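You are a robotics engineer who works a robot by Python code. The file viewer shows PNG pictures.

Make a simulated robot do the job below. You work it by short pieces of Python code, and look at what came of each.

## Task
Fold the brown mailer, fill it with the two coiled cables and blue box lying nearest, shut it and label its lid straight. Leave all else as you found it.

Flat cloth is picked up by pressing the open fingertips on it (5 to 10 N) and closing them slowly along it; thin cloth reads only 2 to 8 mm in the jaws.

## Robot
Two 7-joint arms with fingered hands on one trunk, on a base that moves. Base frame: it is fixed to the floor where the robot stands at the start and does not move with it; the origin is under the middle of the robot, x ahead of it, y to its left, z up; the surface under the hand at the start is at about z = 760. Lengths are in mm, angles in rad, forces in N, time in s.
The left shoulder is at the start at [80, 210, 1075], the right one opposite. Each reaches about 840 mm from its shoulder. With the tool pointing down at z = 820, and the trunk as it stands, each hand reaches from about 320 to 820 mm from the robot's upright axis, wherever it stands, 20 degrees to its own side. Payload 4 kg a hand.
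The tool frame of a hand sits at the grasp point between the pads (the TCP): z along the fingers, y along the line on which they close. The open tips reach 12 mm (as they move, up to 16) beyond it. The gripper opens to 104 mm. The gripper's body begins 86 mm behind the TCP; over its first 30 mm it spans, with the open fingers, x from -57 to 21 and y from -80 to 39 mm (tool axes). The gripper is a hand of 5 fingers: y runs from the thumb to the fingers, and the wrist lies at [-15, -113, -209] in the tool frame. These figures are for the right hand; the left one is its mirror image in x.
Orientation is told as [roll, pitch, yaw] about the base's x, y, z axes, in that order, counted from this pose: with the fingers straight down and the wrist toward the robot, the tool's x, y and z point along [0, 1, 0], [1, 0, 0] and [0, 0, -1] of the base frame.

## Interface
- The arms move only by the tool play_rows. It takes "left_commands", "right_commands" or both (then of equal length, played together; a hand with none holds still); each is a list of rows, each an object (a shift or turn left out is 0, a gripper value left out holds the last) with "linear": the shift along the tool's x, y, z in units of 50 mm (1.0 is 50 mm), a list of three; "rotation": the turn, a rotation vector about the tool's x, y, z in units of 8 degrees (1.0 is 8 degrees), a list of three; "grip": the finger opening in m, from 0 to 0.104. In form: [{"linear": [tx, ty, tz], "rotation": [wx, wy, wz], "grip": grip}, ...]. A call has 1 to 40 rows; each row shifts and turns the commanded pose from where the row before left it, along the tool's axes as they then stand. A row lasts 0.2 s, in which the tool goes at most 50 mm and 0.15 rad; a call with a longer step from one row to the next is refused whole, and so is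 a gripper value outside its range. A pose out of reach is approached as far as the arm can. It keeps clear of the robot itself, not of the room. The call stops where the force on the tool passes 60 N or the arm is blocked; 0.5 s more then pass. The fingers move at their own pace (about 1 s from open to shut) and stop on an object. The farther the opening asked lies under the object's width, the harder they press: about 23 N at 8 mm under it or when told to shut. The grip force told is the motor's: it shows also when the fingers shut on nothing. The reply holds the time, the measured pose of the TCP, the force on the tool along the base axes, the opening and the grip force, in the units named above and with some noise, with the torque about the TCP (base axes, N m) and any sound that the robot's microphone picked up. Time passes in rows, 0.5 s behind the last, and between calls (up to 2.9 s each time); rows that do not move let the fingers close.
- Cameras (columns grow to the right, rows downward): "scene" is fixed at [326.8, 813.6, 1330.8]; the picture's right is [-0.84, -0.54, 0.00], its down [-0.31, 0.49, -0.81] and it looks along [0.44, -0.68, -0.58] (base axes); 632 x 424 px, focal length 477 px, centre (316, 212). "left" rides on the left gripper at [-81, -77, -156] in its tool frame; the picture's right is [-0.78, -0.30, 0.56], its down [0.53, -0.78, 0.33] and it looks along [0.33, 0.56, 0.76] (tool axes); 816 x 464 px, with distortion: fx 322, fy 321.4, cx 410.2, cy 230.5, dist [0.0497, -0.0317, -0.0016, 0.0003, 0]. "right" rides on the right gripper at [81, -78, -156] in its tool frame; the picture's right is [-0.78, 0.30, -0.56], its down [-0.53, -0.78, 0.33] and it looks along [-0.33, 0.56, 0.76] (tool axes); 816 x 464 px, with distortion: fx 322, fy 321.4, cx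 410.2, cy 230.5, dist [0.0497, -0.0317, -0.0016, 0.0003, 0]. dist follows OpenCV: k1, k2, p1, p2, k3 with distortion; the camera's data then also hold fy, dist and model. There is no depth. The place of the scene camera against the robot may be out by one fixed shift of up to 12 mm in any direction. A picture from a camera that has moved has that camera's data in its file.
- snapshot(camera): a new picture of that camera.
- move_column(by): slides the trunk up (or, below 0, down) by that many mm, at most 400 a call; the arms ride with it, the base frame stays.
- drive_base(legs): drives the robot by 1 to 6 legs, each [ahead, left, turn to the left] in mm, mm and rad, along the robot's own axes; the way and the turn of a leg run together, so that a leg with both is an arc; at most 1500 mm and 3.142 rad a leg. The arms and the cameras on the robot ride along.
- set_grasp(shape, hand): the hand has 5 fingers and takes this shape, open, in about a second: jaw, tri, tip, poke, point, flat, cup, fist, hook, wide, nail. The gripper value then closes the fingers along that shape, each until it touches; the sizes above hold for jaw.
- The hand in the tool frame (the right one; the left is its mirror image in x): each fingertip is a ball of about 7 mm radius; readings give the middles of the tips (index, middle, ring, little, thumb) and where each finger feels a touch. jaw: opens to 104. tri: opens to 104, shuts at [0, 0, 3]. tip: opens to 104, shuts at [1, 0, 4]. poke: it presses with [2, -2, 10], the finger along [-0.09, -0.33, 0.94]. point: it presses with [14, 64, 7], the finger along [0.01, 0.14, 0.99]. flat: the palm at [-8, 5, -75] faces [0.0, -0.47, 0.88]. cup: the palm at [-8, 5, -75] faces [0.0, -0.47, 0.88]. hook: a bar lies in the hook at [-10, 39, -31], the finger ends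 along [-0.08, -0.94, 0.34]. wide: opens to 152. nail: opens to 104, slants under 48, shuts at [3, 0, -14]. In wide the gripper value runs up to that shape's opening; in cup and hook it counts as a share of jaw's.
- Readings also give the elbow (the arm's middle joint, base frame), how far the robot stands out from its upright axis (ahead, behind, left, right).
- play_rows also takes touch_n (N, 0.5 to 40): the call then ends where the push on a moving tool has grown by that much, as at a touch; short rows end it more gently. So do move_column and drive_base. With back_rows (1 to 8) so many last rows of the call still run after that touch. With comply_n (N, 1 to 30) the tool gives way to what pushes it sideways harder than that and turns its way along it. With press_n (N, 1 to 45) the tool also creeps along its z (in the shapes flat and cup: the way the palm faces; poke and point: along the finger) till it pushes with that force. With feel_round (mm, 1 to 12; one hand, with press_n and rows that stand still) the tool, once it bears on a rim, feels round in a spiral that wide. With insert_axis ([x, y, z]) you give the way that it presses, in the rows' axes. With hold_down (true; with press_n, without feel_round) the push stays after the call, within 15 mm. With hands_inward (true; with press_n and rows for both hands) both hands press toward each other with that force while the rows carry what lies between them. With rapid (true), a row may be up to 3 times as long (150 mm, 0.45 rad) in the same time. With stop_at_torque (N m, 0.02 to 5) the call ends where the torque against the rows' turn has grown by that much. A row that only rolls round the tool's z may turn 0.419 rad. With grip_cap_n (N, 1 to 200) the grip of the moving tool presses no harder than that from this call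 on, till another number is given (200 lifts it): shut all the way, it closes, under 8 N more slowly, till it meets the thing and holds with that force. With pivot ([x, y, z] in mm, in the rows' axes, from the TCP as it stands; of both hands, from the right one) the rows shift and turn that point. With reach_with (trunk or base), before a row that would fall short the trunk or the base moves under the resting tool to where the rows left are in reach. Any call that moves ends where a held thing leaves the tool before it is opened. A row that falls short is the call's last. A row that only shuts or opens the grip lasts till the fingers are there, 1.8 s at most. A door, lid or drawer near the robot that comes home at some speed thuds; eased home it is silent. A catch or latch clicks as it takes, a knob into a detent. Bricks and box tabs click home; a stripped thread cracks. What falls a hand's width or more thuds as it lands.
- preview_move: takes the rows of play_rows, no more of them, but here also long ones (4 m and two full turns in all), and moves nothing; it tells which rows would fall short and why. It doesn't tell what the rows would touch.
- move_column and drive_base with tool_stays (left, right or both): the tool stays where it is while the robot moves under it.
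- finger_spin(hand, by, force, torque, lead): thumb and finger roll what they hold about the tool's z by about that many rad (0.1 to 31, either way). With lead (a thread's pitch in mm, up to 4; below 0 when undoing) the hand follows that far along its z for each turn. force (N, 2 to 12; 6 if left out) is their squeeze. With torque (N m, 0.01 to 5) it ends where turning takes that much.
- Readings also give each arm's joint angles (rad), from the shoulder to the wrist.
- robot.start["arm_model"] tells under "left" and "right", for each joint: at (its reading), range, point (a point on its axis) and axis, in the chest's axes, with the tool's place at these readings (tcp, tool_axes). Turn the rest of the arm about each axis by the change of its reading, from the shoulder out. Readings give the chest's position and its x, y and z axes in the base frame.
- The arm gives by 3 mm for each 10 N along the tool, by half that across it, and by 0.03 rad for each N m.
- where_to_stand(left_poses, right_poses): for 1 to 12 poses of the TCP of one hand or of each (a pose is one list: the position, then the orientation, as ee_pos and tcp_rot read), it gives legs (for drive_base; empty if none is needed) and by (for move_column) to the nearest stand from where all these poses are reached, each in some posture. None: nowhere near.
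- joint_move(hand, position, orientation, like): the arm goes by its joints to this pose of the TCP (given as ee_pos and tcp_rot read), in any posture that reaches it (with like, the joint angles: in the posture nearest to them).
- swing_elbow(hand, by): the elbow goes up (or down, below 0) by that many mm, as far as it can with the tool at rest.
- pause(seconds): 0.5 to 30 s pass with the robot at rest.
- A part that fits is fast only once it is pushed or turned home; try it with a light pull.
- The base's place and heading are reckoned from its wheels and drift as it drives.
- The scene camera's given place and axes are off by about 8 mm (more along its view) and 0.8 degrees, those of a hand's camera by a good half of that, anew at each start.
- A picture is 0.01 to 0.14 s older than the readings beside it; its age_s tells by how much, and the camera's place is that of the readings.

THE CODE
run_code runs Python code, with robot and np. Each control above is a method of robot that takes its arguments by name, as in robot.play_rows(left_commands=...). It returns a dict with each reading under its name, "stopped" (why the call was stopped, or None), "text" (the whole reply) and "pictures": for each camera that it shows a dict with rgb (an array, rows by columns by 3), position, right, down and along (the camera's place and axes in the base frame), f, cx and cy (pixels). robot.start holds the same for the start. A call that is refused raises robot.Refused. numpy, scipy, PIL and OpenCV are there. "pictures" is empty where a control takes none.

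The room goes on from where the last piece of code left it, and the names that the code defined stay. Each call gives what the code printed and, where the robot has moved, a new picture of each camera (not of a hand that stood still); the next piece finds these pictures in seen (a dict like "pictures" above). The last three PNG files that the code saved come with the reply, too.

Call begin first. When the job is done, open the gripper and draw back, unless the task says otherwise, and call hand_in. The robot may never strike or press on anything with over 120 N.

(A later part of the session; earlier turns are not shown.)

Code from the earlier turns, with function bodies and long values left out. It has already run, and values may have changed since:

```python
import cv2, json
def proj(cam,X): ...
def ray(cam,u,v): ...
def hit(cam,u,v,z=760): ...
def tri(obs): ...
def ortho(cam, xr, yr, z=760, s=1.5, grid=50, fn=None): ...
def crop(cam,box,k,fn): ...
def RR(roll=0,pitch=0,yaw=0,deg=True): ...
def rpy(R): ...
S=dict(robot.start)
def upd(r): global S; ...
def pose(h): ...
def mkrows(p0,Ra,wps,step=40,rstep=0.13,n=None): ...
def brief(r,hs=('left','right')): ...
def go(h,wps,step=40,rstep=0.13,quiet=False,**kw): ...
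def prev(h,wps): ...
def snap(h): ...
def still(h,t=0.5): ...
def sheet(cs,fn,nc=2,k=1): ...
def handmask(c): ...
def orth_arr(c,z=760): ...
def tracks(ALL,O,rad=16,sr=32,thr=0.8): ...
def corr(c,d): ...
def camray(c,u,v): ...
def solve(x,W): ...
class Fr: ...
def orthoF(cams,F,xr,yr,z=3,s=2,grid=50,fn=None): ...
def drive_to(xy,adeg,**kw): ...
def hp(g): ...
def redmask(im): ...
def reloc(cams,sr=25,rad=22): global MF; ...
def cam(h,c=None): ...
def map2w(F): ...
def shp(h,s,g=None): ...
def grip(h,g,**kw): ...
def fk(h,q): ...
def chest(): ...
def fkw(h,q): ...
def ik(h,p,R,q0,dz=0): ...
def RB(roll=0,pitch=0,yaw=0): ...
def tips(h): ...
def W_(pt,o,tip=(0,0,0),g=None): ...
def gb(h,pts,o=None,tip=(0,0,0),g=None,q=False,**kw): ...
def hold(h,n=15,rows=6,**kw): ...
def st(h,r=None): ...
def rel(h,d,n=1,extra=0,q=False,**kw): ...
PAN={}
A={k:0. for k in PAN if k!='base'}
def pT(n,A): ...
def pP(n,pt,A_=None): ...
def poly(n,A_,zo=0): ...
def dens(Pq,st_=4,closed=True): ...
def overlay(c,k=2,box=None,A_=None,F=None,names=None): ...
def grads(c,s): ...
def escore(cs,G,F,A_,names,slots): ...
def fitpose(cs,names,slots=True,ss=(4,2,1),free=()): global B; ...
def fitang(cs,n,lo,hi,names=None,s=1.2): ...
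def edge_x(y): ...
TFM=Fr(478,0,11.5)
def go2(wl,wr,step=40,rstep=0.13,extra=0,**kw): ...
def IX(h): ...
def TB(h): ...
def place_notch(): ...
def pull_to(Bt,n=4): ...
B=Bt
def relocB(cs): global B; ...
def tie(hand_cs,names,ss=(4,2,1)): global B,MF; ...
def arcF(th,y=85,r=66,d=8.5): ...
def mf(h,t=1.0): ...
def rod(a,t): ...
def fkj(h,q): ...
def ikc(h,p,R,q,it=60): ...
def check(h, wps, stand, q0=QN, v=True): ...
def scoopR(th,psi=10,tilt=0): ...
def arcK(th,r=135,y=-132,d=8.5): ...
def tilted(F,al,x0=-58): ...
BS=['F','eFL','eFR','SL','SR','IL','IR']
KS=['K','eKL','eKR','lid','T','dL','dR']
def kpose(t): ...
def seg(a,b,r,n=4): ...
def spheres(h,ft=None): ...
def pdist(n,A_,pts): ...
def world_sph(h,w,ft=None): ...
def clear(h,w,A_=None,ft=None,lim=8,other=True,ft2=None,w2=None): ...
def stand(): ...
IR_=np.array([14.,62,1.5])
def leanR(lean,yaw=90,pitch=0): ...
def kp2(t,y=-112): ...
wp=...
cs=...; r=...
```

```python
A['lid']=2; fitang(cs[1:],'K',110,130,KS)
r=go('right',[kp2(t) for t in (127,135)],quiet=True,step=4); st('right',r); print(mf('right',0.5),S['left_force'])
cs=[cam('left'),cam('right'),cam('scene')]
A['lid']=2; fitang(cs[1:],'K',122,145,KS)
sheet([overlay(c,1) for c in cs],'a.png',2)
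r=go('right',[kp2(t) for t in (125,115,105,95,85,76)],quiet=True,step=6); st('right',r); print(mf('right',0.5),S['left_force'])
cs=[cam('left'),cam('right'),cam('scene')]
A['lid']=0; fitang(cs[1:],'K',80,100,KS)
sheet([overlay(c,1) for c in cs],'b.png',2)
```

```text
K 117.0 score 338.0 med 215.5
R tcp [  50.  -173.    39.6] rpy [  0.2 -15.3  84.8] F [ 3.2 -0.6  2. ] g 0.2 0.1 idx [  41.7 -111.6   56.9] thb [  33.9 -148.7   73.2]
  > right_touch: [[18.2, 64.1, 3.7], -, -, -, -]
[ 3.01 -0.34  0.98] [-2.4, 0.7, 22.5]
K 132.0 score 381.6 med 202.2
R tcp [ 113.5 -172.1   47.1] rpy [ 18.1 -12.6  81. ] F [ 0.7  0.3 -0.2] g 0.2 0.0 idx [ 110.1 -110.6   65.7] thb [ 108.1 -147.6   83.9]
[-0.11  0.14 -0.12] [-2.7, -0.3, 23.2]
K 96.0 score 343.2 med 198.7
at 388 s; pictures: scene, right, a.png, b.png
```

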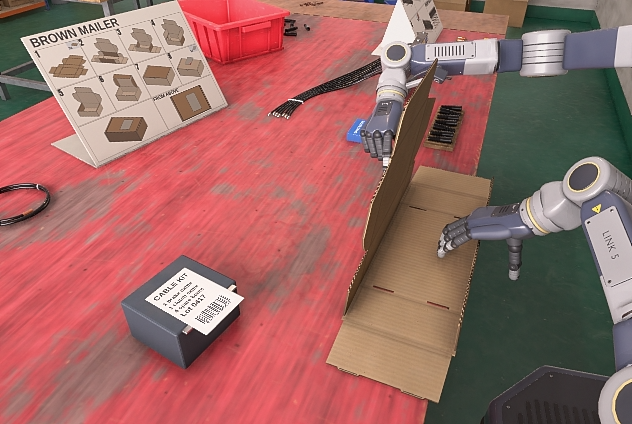

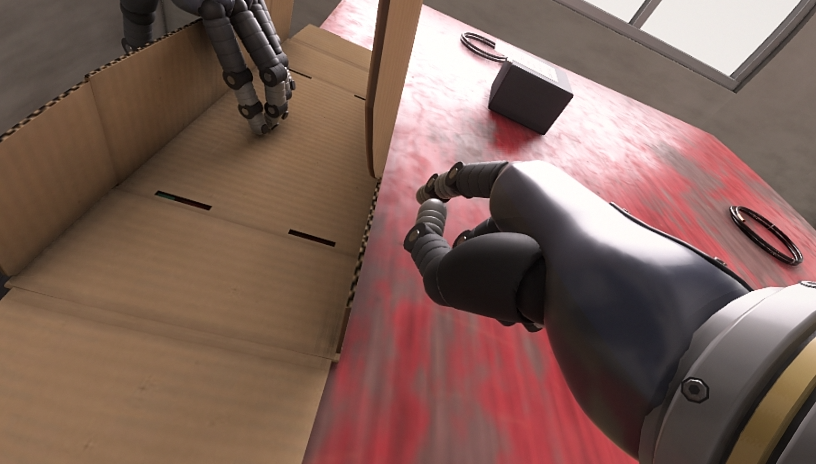

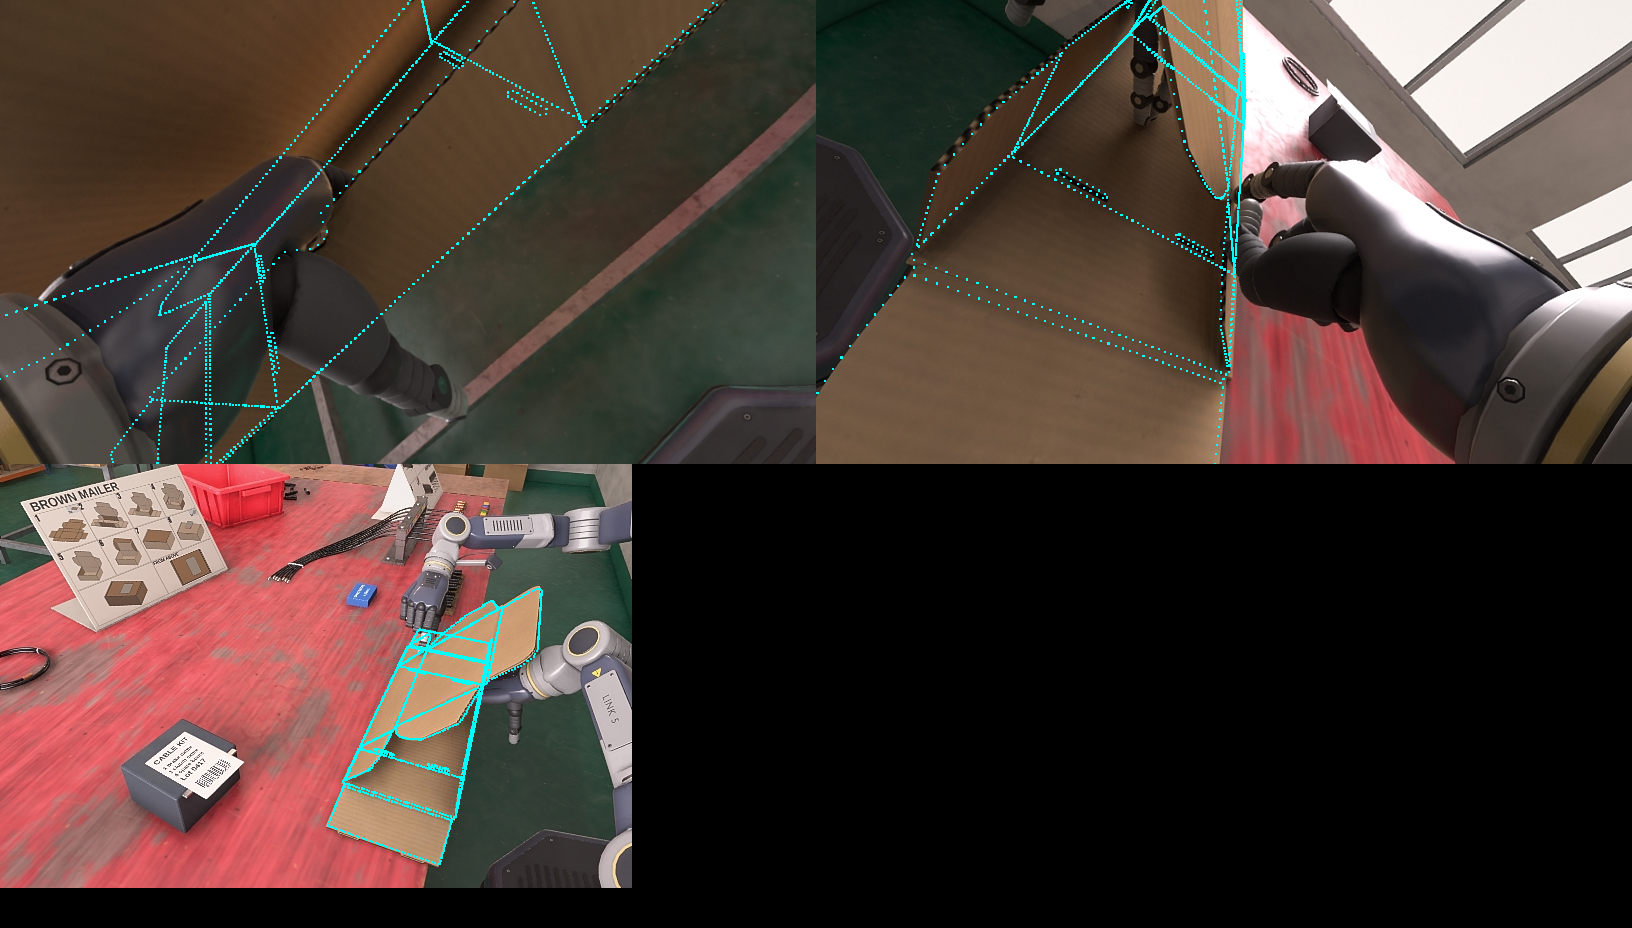

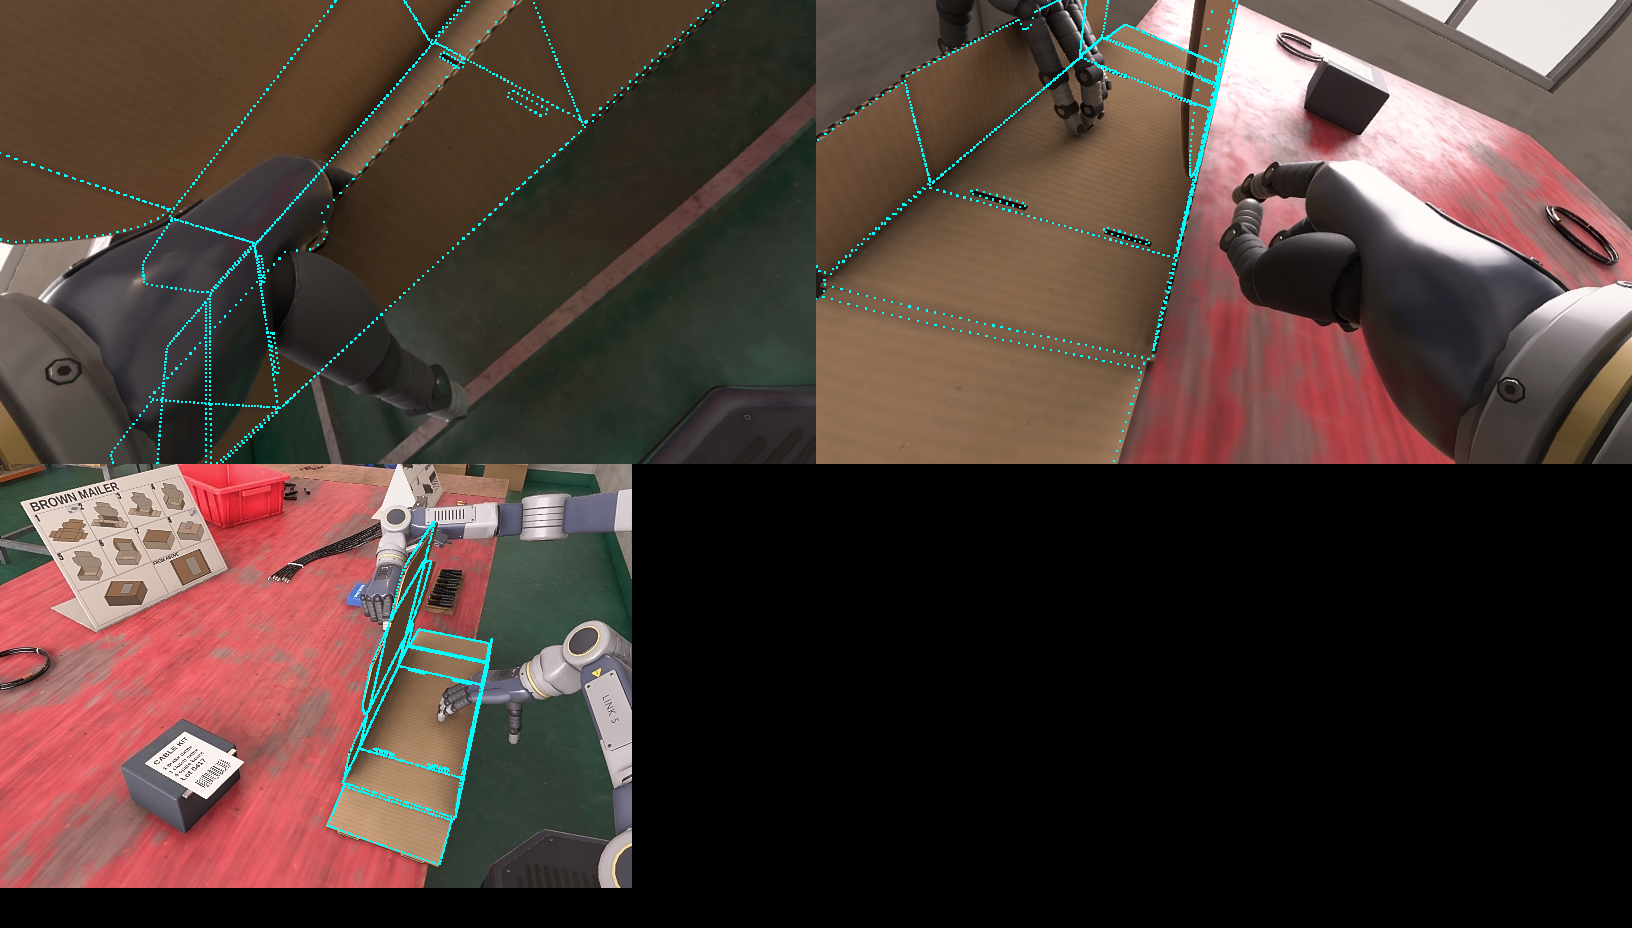

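```python
A['K']=96;A['lid']=0;A['dR']=4
def onK(t,r,y,d=-8.5): return arcK(t,r,y,d)
Rp=RB(0,-45,40)
wp=[W_([112,-235,75],leanR(8,80,-15),IR_),W_([60,-260,170],RB(0,-30,60),IR_),W_([20,-200,220],Rp,IR_),W_(onK(102,220,-95),Rp,IR_)]
for w in wp: print(clear('right',w))
print(clear('right',W_(onK(60,220,-95),Rp,IR_),{'K':60}))
r=prev('right',wp+[W_(onK(t,220,-95),Rp,IR_) for t in (85,70,60)])
r=go('right',wp,quiet=True,step=30); st('right',r)
def measK(lo=75,hi=100):
    cs=[cam('right'),cam('scene')]; A['lid']=0; fitang(cs,'K',lo,hi,KS); return cs
for tt in (76,66):
    r=go('right',[W_(onK(t,220,-95),Rp,IR_) for t in (90,tt)],quiet=True,step=10); print(mf('right',0.5))
    r=go('right',[W_(onK(t,220,-95),Rp,IR_) for t in (90,102)],quiet=True,step=10); upd(robot.pause(seconds=0.5))
    cs=measK()
    if A['K']<90: break
sheet([overlay(c,1) for c in cs],'b.png',2)
```

```text
{}
{}
{}
{}
{'idxT-lid': 1, 'lit-dR': 5}
every row is in reach
right fingertips at the last pose, as now bent (base frame): [[703.0, 98.0, 958.0], [661.0, 14.0, 950.0], [670.0, 0.0, 952.0], [678.0, -10.0, 955.0], [673.0, 69.0, 955.0]]
R tcp [   5.6 -135.2  169.9] rpy [ -0.1 -44.9  40.3] F [-0.2  0.3 -0.1] g 0.2 0.1 idx [ 30.1 -96.1 214.7] thb [  -3.8 -119.1  210.3]
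[-0.4  -0.09  0.33]
K 80.5 score 373.5 med 193.9
at 399 s; pictures: scene, right, b.png
```

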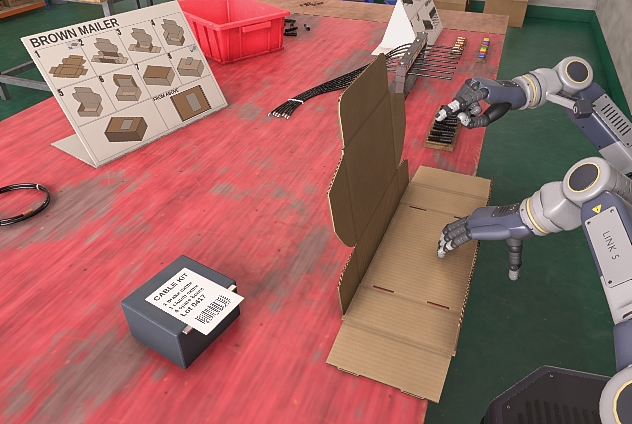

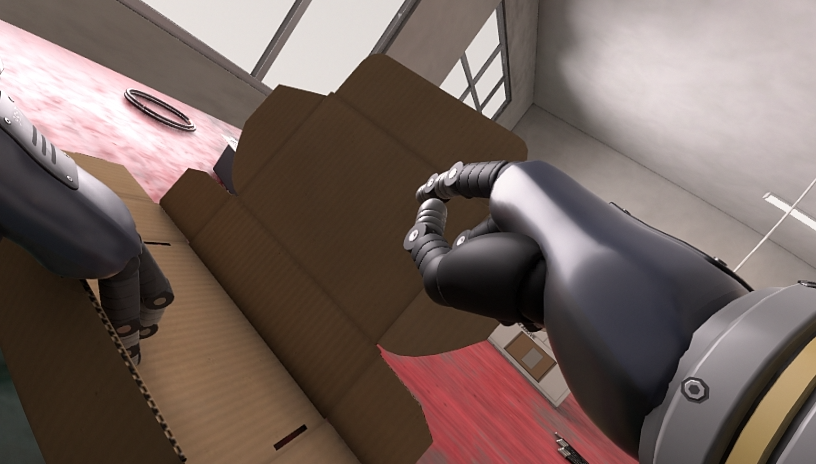

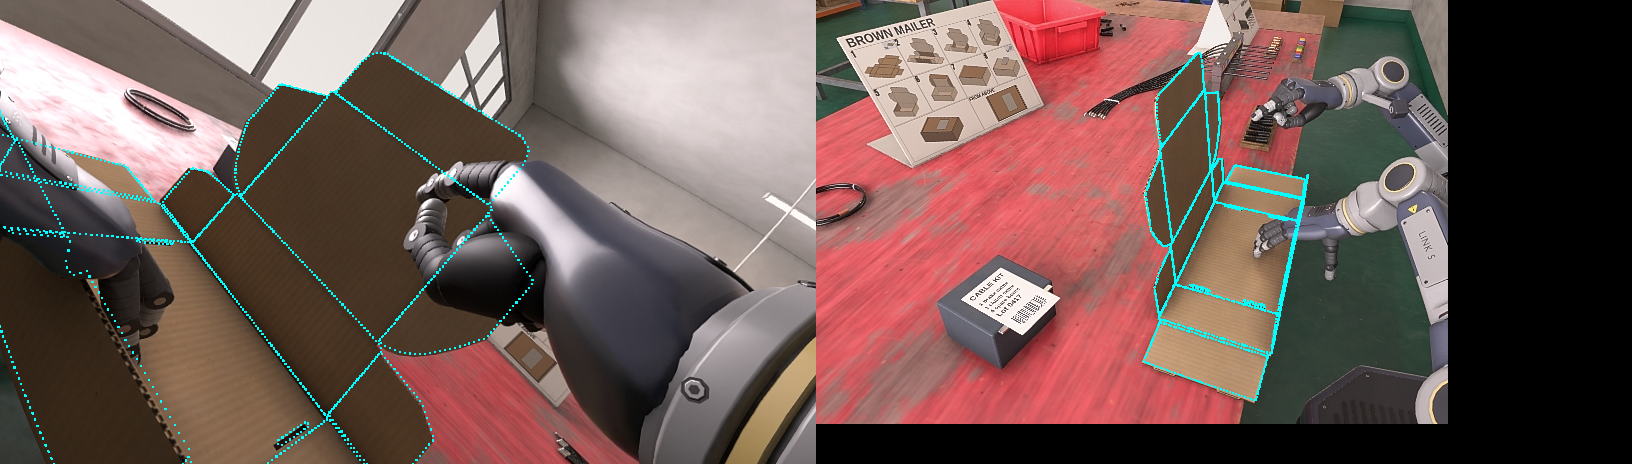

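```python
def onP(n,flat,ang,d=8.5,A_=None,dz=-1.5):
    A2={**A,**(A_ or {}),n:ang}; p=pP(n,[flat[0],flat[1],-d],A2); return p+[0,0,dz]
def earK(t,s_=-1,rad=66,hz=58,A_=None):
    yaw=np.interp(t,[0,40,90,135],[85,75,55,50]); lean=np.interp(t,[0,40,90,135],[0,-5,-12,-12]); pit=np.interp(t,[0,60,135],[-10,0,0])
    return W_(onP('eK'+('R' if s_<0 else 'L'),(84.5+hz,s_*(125.3+rad)),t,A_=A_),leanR(lean,-s_*yaw,pit),IR_*[-s_,1,1])
A['K']=82
for t in (-12,0,20,45,70,90,110,134):
    print(t,clear('right',earK(t),{'eKR':max(t,0)}))
def earF(t,s_=-1,rad=66,hz=58,A_=None):
    return W_(onP('eF'+('R' if s_<0 else 'L'),(-84.5-hz,s_*(125.3+rad)),t,A_=A_),leanR(0,-s_*np.interp(t,[0,50,135],[25,45,70]),np.interp(t,[0,50,135],[0,0,5])),IR_*[-s_,1,1])
for t in (-12,0,20,45,70,90,110,134):
    print(t,clear('right',earF(t),{'eFR':max(t,0),'eKR':90,'K':88}))
check('right',[earK(t) for t in (-12,45,90,134)]+[earF(t) for t in (-12,45,90,134)],stand());
```

```text
-12 {}
0 {'idx-eKR': -1, 'idxT-eKR': 0}
20 {'idx-eKR': -2, 'idxT-eKR': 0}
45 {'idx-eKR': -3, 'idxT-eKR': 0}
70 {'idx-eKR': -3, 'idxT-eKR': -1}
90 {'idx-eKR': -2, 'idxT-eKR': -1}
110 {'idx-eKR': -1, 'idxT-eKR': -1}
134 {'idx-eKR': 0, 'idxT-eKR': 0}
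-12 {}
0 {'idx-eFR': -2, 'idxT-eFR': -1}
20 {'idx-eFR': -2, 'idxT-eFR': -1}
45 {'idx-eFR': -2, 'idxT-eFR': -1}
70 {'idx-eFR': -2, 'idxT-eFR': -1}
90 {'idx-eFR': -2, 'idxT-eFR': -1}
110 {'idx-eFR': -2, 'idxT-eFR': -1}
134 {'idx-eFR': -1, 'idxT-eFR': 0}
  err 0 margin 0.55 [ 0.92  1.13 -1.17  0.97  1.79 -1.45 -1.4 ] elbow [-170. -450.  207.]
  err 0 margin 0.60 [ 1.27  1.02 -1.33  1.62  1.52 -1.28 -0.93] elbow [-255. -489.  182.]
  err 0 margin 0.43 [ 1.43  0.83 -1.51  2.04  1.01 -1.15 -0.38] elbow [-305. -471.  140.]
  err 0 margin 0.52 [ 1.24  0.76 -1.49  2.05  0.76 -1.18 -0.13] elbow [-271. -444.  124.]
  err 0 margin 0.00 [ 1.62  1.68 -2.23  2.56  0.4  -0.75  1.16] elbow [-334. -552.  388.]
  err 0 margin 0.29 [ 1.58  1.52 -1.94  2.23  1.19 -0.68  0.18] elbow [-322. -554.  336.]
  err 0 margin 0.51 [ 1.36  1.25 -1.68  2.02  1.33 -1.02 -0.16] elbow [-265. -527.  249.]
  err 0 margin 0.63 [ 1.14  1.19 -1.57  1.94  1.37 -1.16 -0.29] elbow [-211. -495.  232.]
at 399 s; pictures: none, as the robot has not moved
```

```python
wp=[W_([30,-250,180],RB(0,-30,60),IR_),W_([108,-240,100],leanR(0,85,-10),IR_),W_([113,-230,60],leanR(0,85,-10),IR_),earK(-12)]
for w in wp: print(clear('right',w))
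r=go('right',wp,quiet=True,step=30); st('right',r)
r=go('right',[earK(t,A_={'K':min(90,82+max(t,0)/5)}) for t in (0,15,30,45,60,75,90)],quiet=True,step=7); st('right',r); print(mf('right',0.5))
cs=[cam('left'),cam('right'),cam('scene')]
fitang(cs[1:],'K',75,100,['K','eKL','lid','T','dL']); fitang(cs,'eKR',70,110)
sheet([overlay(c,1) for c in cs],'b.png',2)
```

```text
{}
{}
{}
{}
R tcp [ 121.8 -251.    43.3] rpy [  0.1 -10.1  85. ] F [-0.   0.6 -0.2] g 0.2 0.0 idx [ 113.3 -188.3   55.1] thb [ 105.8 -223.9   74.7]
R tcp [  -2.8 -195.2   56.5] rpy [-10.   -6.9  54.5] F [ 3.5 -5.2 -0.1] g 0.2 0.2 idx [  17.3 -136.9   59.7] thb [  -5.  -159.4   82.9]
  > right_touch: [[23.4, 58.3, -0.3], -, -, -, -]
[ 2.08 -1.53  0.99]
K 86.0 score 141.0 med 123.1
eKR 82.5 score 25.1 med 19.4
at 411 s; pictures: scene, right, b.png
```

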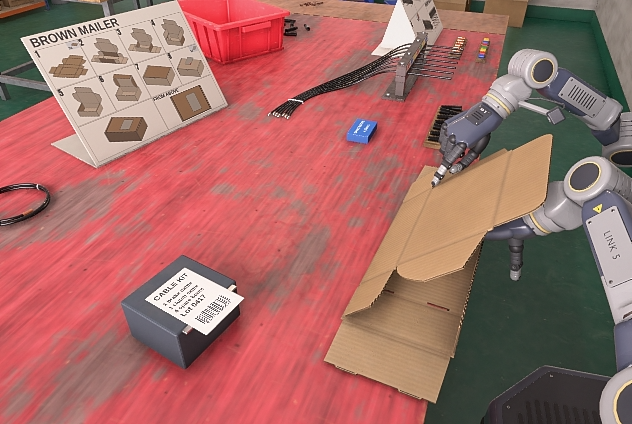

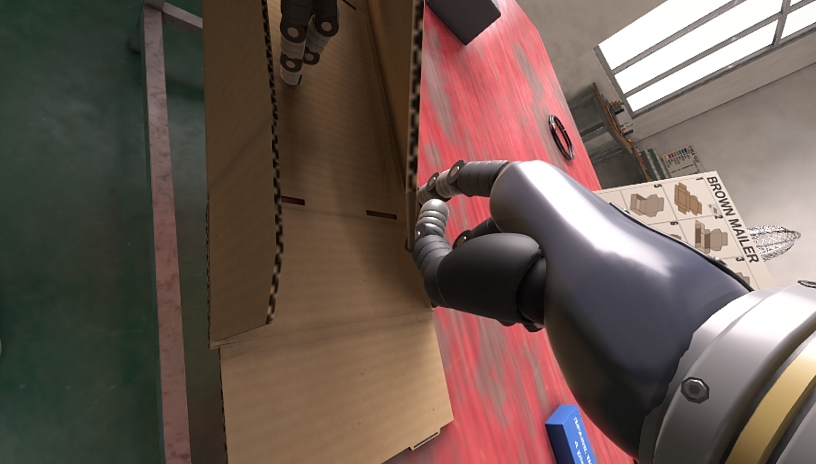

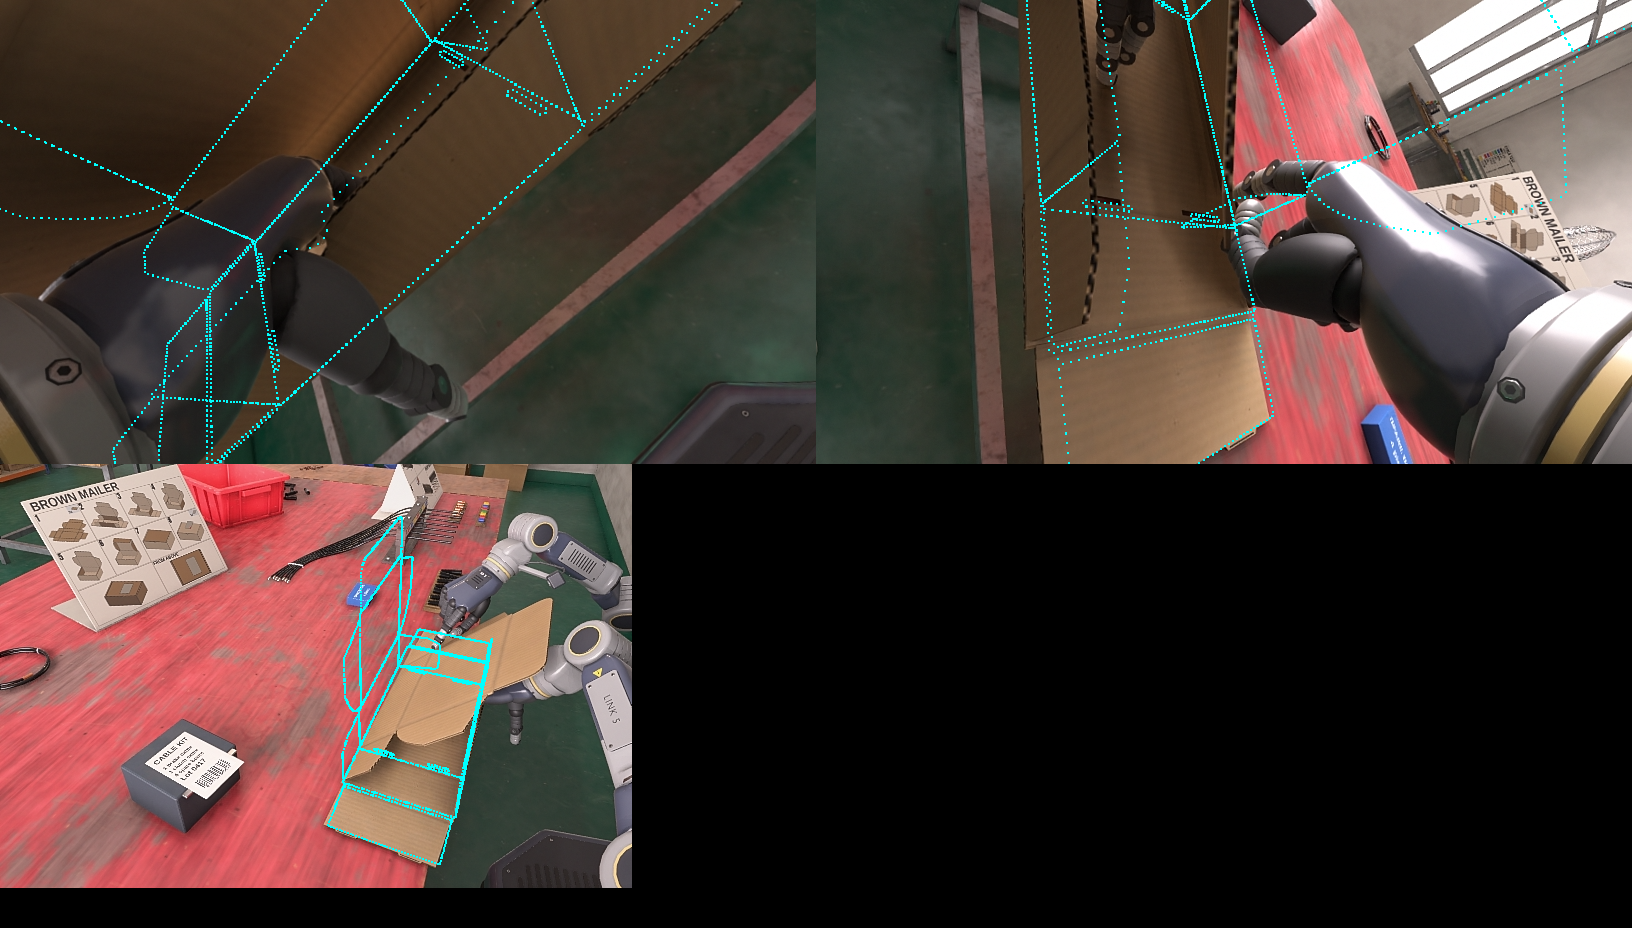

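```python
r=go('right',[earK(t,A_={'K':min(90,82+max(t,0)/5)}) for t in (75,60,45,30,15,0,-12)],quiet=True,step=7); st('right',r)
r=go('right',[W_([113,-235,62],leanR(0,85,-10),IR_),W_([60,-260,170],RB(0,-30,60),IR_)],quiet=True,step=30)
upd(robot.pause(seconds=0.5))
cs=[cam('left'),cam('right'),cam('scene')]
A['eKR']=0; fitpose(cs,['SL','SR','IL','IR'],ss=(4,2,1)); fitang(cs,'F',75,105,['F','eFL','eFR']); fitang(cs[1:],'K',80,115,KS); fitang(cs[1:],'lid',-15,15,['lid','T','dL']);  fitang(cs,'eKR',-10,40)
sheet([overlay(c,1) for c in cs],'b.png',2)
```

```text
R tcp [ 122.6 -249.3   45.1] rpy [ 0.2 -9.5 85.8] F [-1.7  0.2  0.2] g 95.8 0.1 idx [ 113.2 -187.1   55.7] thb [ 106.7 -221.7   76. ]
  > right_touch: [[9.2, 68.4, 4.5], -, -, -, -]
shift [-0.7  0.7] turn -0.09 Fr(502.1,162.4,9.36,763.0) {}
F 93.0 score 190.3 med 112.7
K 93.0 score 323.4 med 204.7
lid 0.5 score 132.6 med 86.2
eKR -5.5 score 60.1 med 19.5
at 419 s; pictures: scene, right, left, b.png
```

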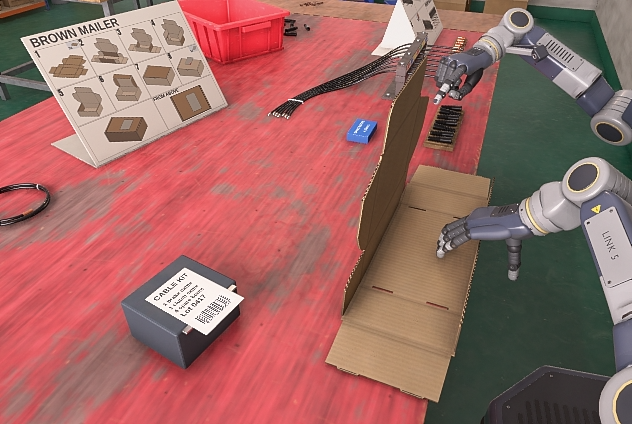

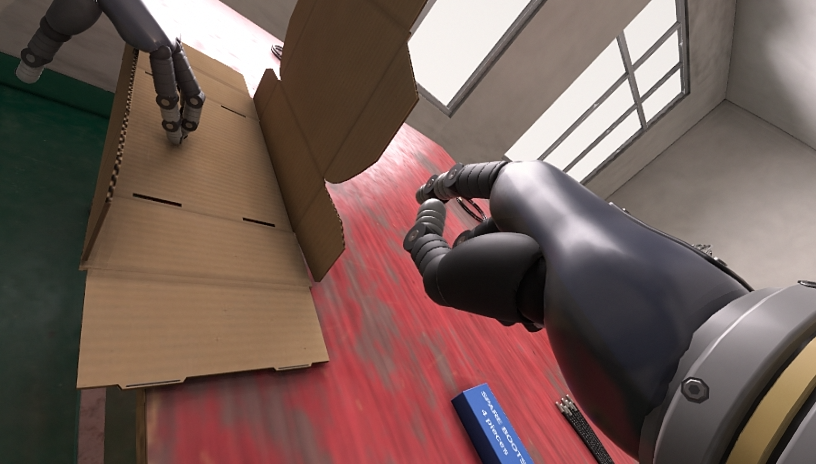

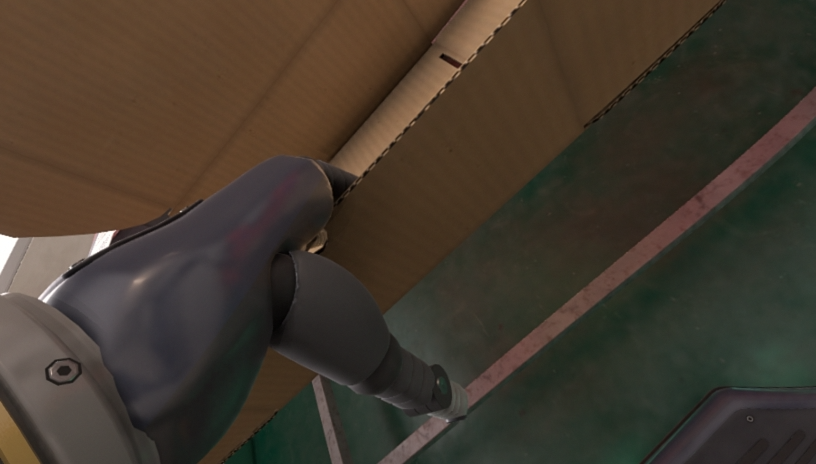

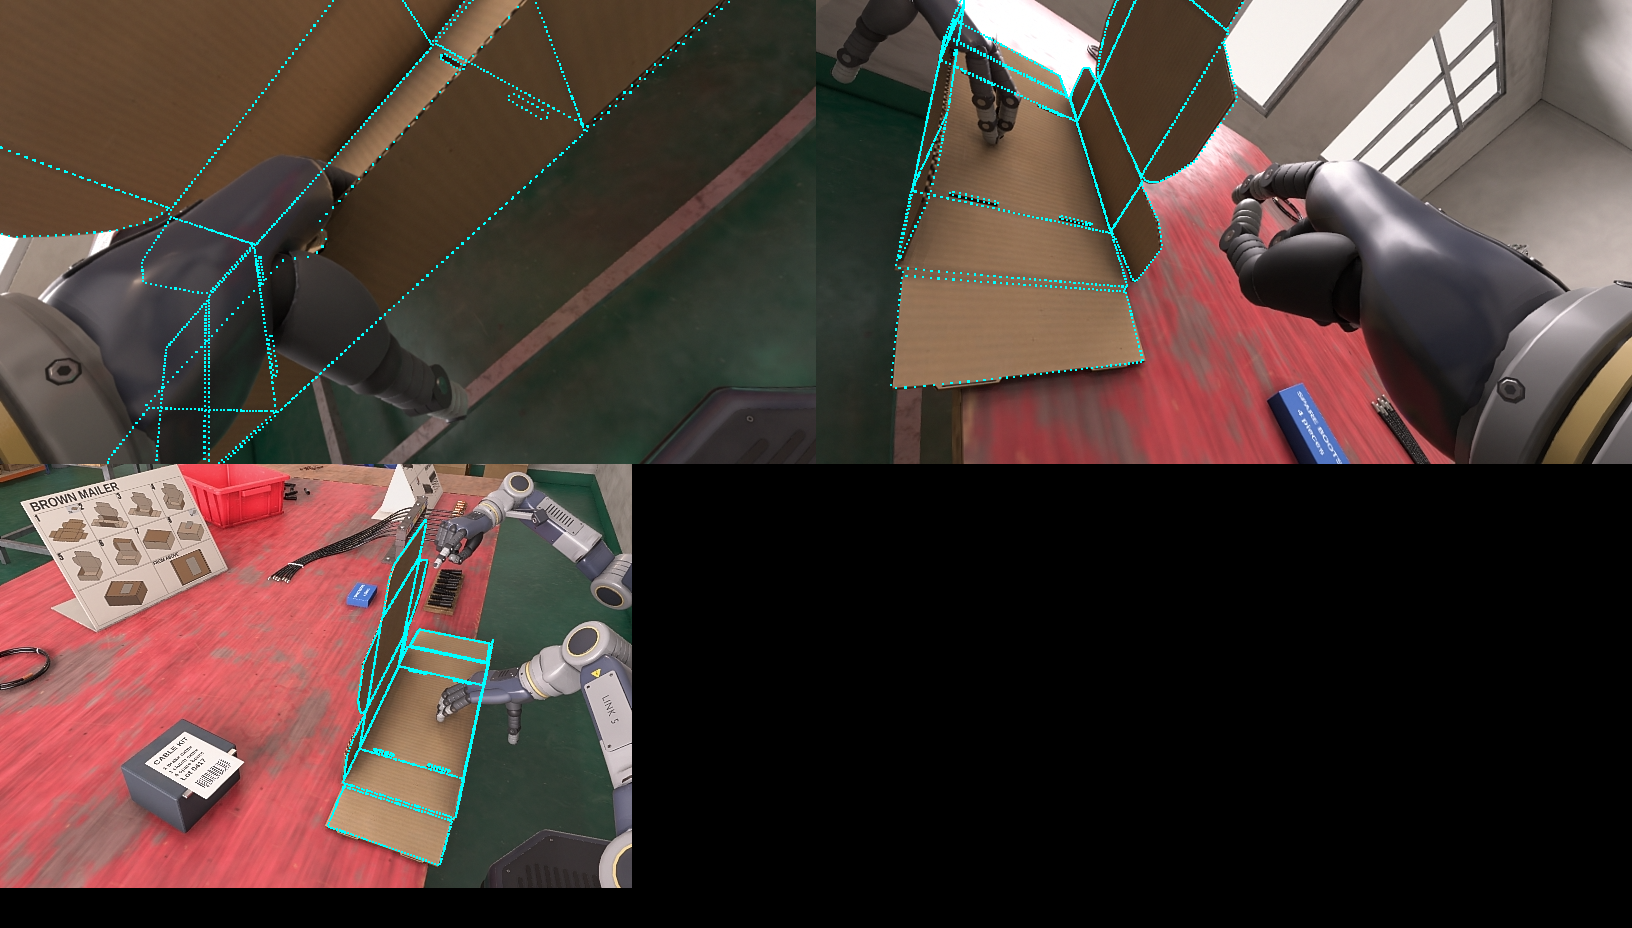

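```python
rel('left',[0,0,100],4,q=True); grip('left',40)
sp=spheres('left'); print([(p.round(),r) for p,r in sp['mid']])
for x_ in (0,10,20): print(x_,clear('left',W_([x_,25,10],(0,0,-5)),{'K':88},lim=15))
gb('left',[-5,25,110],(0,0,-5)); gb('left',[-5,25,17],(0,0,-5))
r=gb('left',[18,25,17],(0,0,-5),step=4)
cs=[cam('right'),cam('scene')]; fitang(cs,'K',75,100,['K','eKL','lid','T','dL'])
sheet([overlay(c,1) for c in cs],'b.png',2)
```

```text
[(array([ 10.,  37., -88.]), 9), (array([ 10.,  39., -73.]), 9), (array([ 10.,  41., -58.]), 9), (array([ 10.,  43., -42.]), 9), (array([ 11.,  40., -29.]), 8), (array([ 11.,  37., -15.]), 8), (array([11., 32., -5.]), 7.2)]
0 {'idx-base': 5, 'idxT-base': -4, 'mid-base': 5, 'midT-base': -5, 'ring-base': 8, 'ringT-base': 0, 'litT-base': 12, 'thb-base': 7, 'thbT-base': -3, 'idx-table': 8, 'idxT-table': -1, 'mid-table': 8, 'midT-table': -2, 'ring-table': 11, 'ringT-table': 3, 'thb-table': 10, 'thbT-table': 0}
10 {'idx-base': 5, 'idxT-base': -4, 'mid-base': 5, 'midT-base': -5, 'ring-base': 8, 'ringT-base': 0, 'litT-base': 12, 'thb-base': 7, 'thbT-base': -3, 'ring-K': 12, 'idx-table': 8, 'idxT-table': -1, 'mid-table': 8, 'midT-table': -2, 'ring-table': 11, 'ringT-table': 3, 'thb-table': 10, 'thbT-table': 0}
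20 {'idx-base': 5, 'idxT-base': -4, 'mid-base': 5, 'midT-base': -5, 'ring-base': 8, 'ringT-base': 0, 'litT-base': 12, 'thb-base': 7, 'thbT-base': -3, 'idx-K': 10, 'mid-K': 12, 'ring-K': 2, 'lit-K': 7, 'ring-lid': 13, 'idx-table': 8, 'idxT-table': -1, 'mid-table': 8, 'midT-table': -2, 'ring-table': 11, 'ringT-table': 3, 'thb-table': 10, 'thbT-table': 0}
L tcp [ -4.2  25.1 110.9] rpy [ 0.3 -0.1 -5. ] F [-0.6  0.2  0.2] g 40.6 0.0 idx [ 22.8  16.8 107.1] thb [-30.6  27.7 107.8]
L tcp [-4.7 23.8 17.8] rpy [-0.1 -0.1 -5.1] F [0.7 0.9 0.6] g 40.2 0.0 idx [22.2 15.5 14.1] thb [-31.1  26.5  14.6]
L tcp [19.  25.  17.2] rpy [-0.1 -0.1 -5.1] F [-0.2 -0.7  0. ] g 40.2 0.0 idx [45.9 16.7 13.5] thb [-7.4 27.6 14. ]
K 93.0 score 206.6 med 148.4
at 426 s; pictures: scene, left, b.png
```

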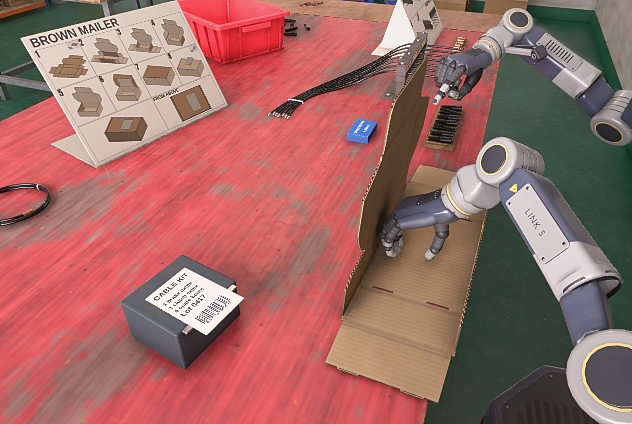

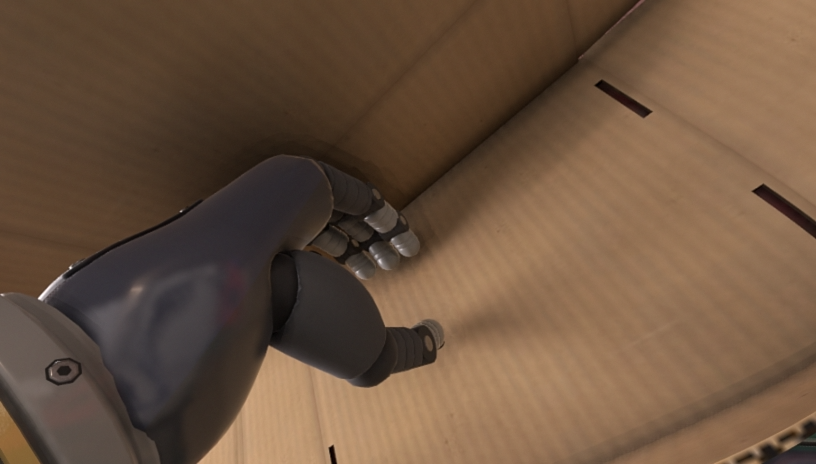

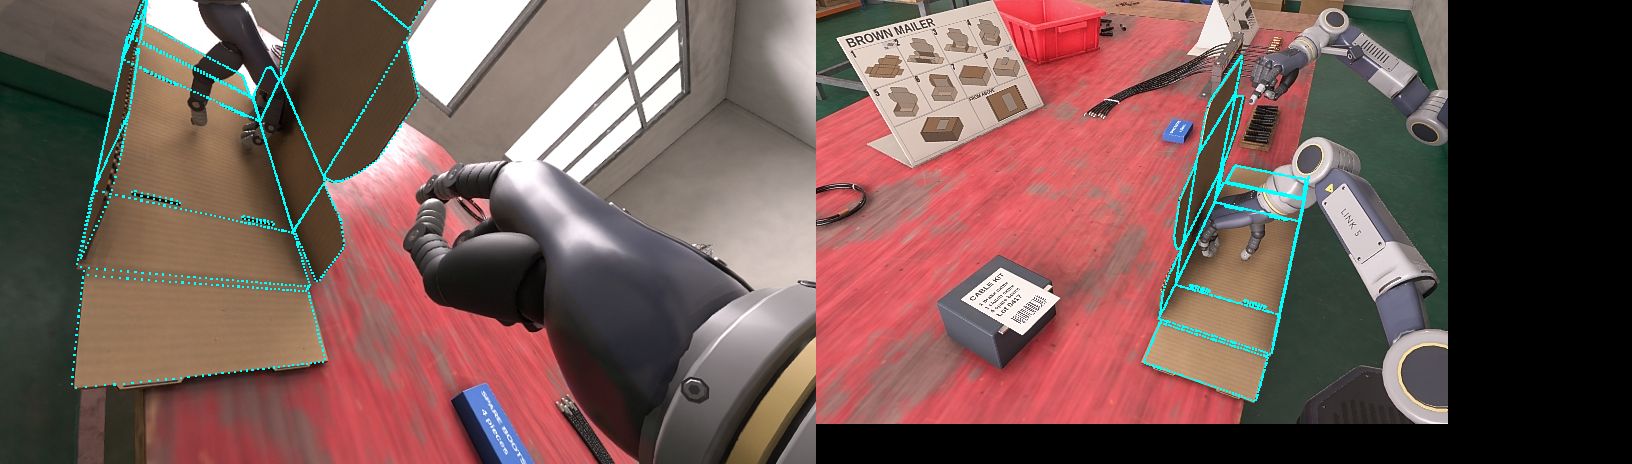

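```python
gb('left',[18,25,5],(0,0,-5),touch_n=4,step=3,q=True); hold('left',8)
wp=[W_([10,-230,220],RB(0,-45,60),IR_),W_(onK(104,220,-100),RB(0,-45,60),IR_)]
for w in wp+[W_(onK(76,220,-100),RB(0,-45,60),IR_)]: print(clear('right',w))
r=go('right',wp,quiet=True,step=30)
r=go('right',[W_(onK(t,220,-100),RB(0,-45,60),IR_) for t in (90,76,100)],quiet=True,step=10)
r=go('right',[W_([40,-260,190],RB(0,-30,60),IR_)],quiet=True,step=30)
cs=[cam('right'),cam('scene')]; fitang(cs,'K',70,100,['K','eKL','lid','T','dL'])
rel('left',[0,0,7],2,q=True)
gb('left',[29,25,17],(0,0,-3),step=4)
gb('left',[29,25,5],(0,0,-3),touch_n=4,step=3,q=True); hold('left',20)
cs=[cam('left'),cam('right'),cam('scene')]; fitpose(cs,['SL','SR','IL','IR'],ss=(2,1)); fitang(cs[1:],'K',70,100,['K','eKL','lid','T','dL'])
sheet([overlay(c,1) for c in cs],'b.png',2)
```

```text
L tcp [17.5 24.5 12.5] rpy [-0.5  0.1 -5. ] F [-0.1  0.9  9.3] g 38.9 0.1 idx [44.4 16.2  8.7] thb [-9.6 26.8 10.4]
  > left_mean force: [0.19, 0.29, 6.91]
  > left_still pressing with: 8
  > left_touch: [[-10.0, 27.9, 11.5], -, -, -, [-3.8, -31.4, 11.4]]
{}
{}
{'thb-dR': 1}
K 94.5 score 237.9 med 145.9
L tcp [29.9 25.7 18.8] rpy [ 0.1 -0.1 -3.1] F [ 0.1 -0.8 -0.8] g 40.8 0.1 idx [57.2 18.4 15. ] thb [ 2.2 26.6 16.2]
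L tcp [29.8 26.3 12.4] rpy [-0.2 -0.1 -3.2] F [-1.5  1.  20.9] g 38.7 0.1 idx [56.1 17.6  9.6] thb [ 2.1 27.3  9.8]
  > left_mean force: [-0.34, 0.12, 17.41]
  > left_still pressing with: 20
  > left_touch: [[-9.8, 27.9, 11.9], -, -, -, [-4.0, -32.1, 11.4]]
shift [11.2  4.8] turn -0.98 Fr(512.3,168.9,8.37,763.0) {}
K 93.0 score 238.4 med 142.6
at 443 s; pictures: scene, right, left, b.png
```

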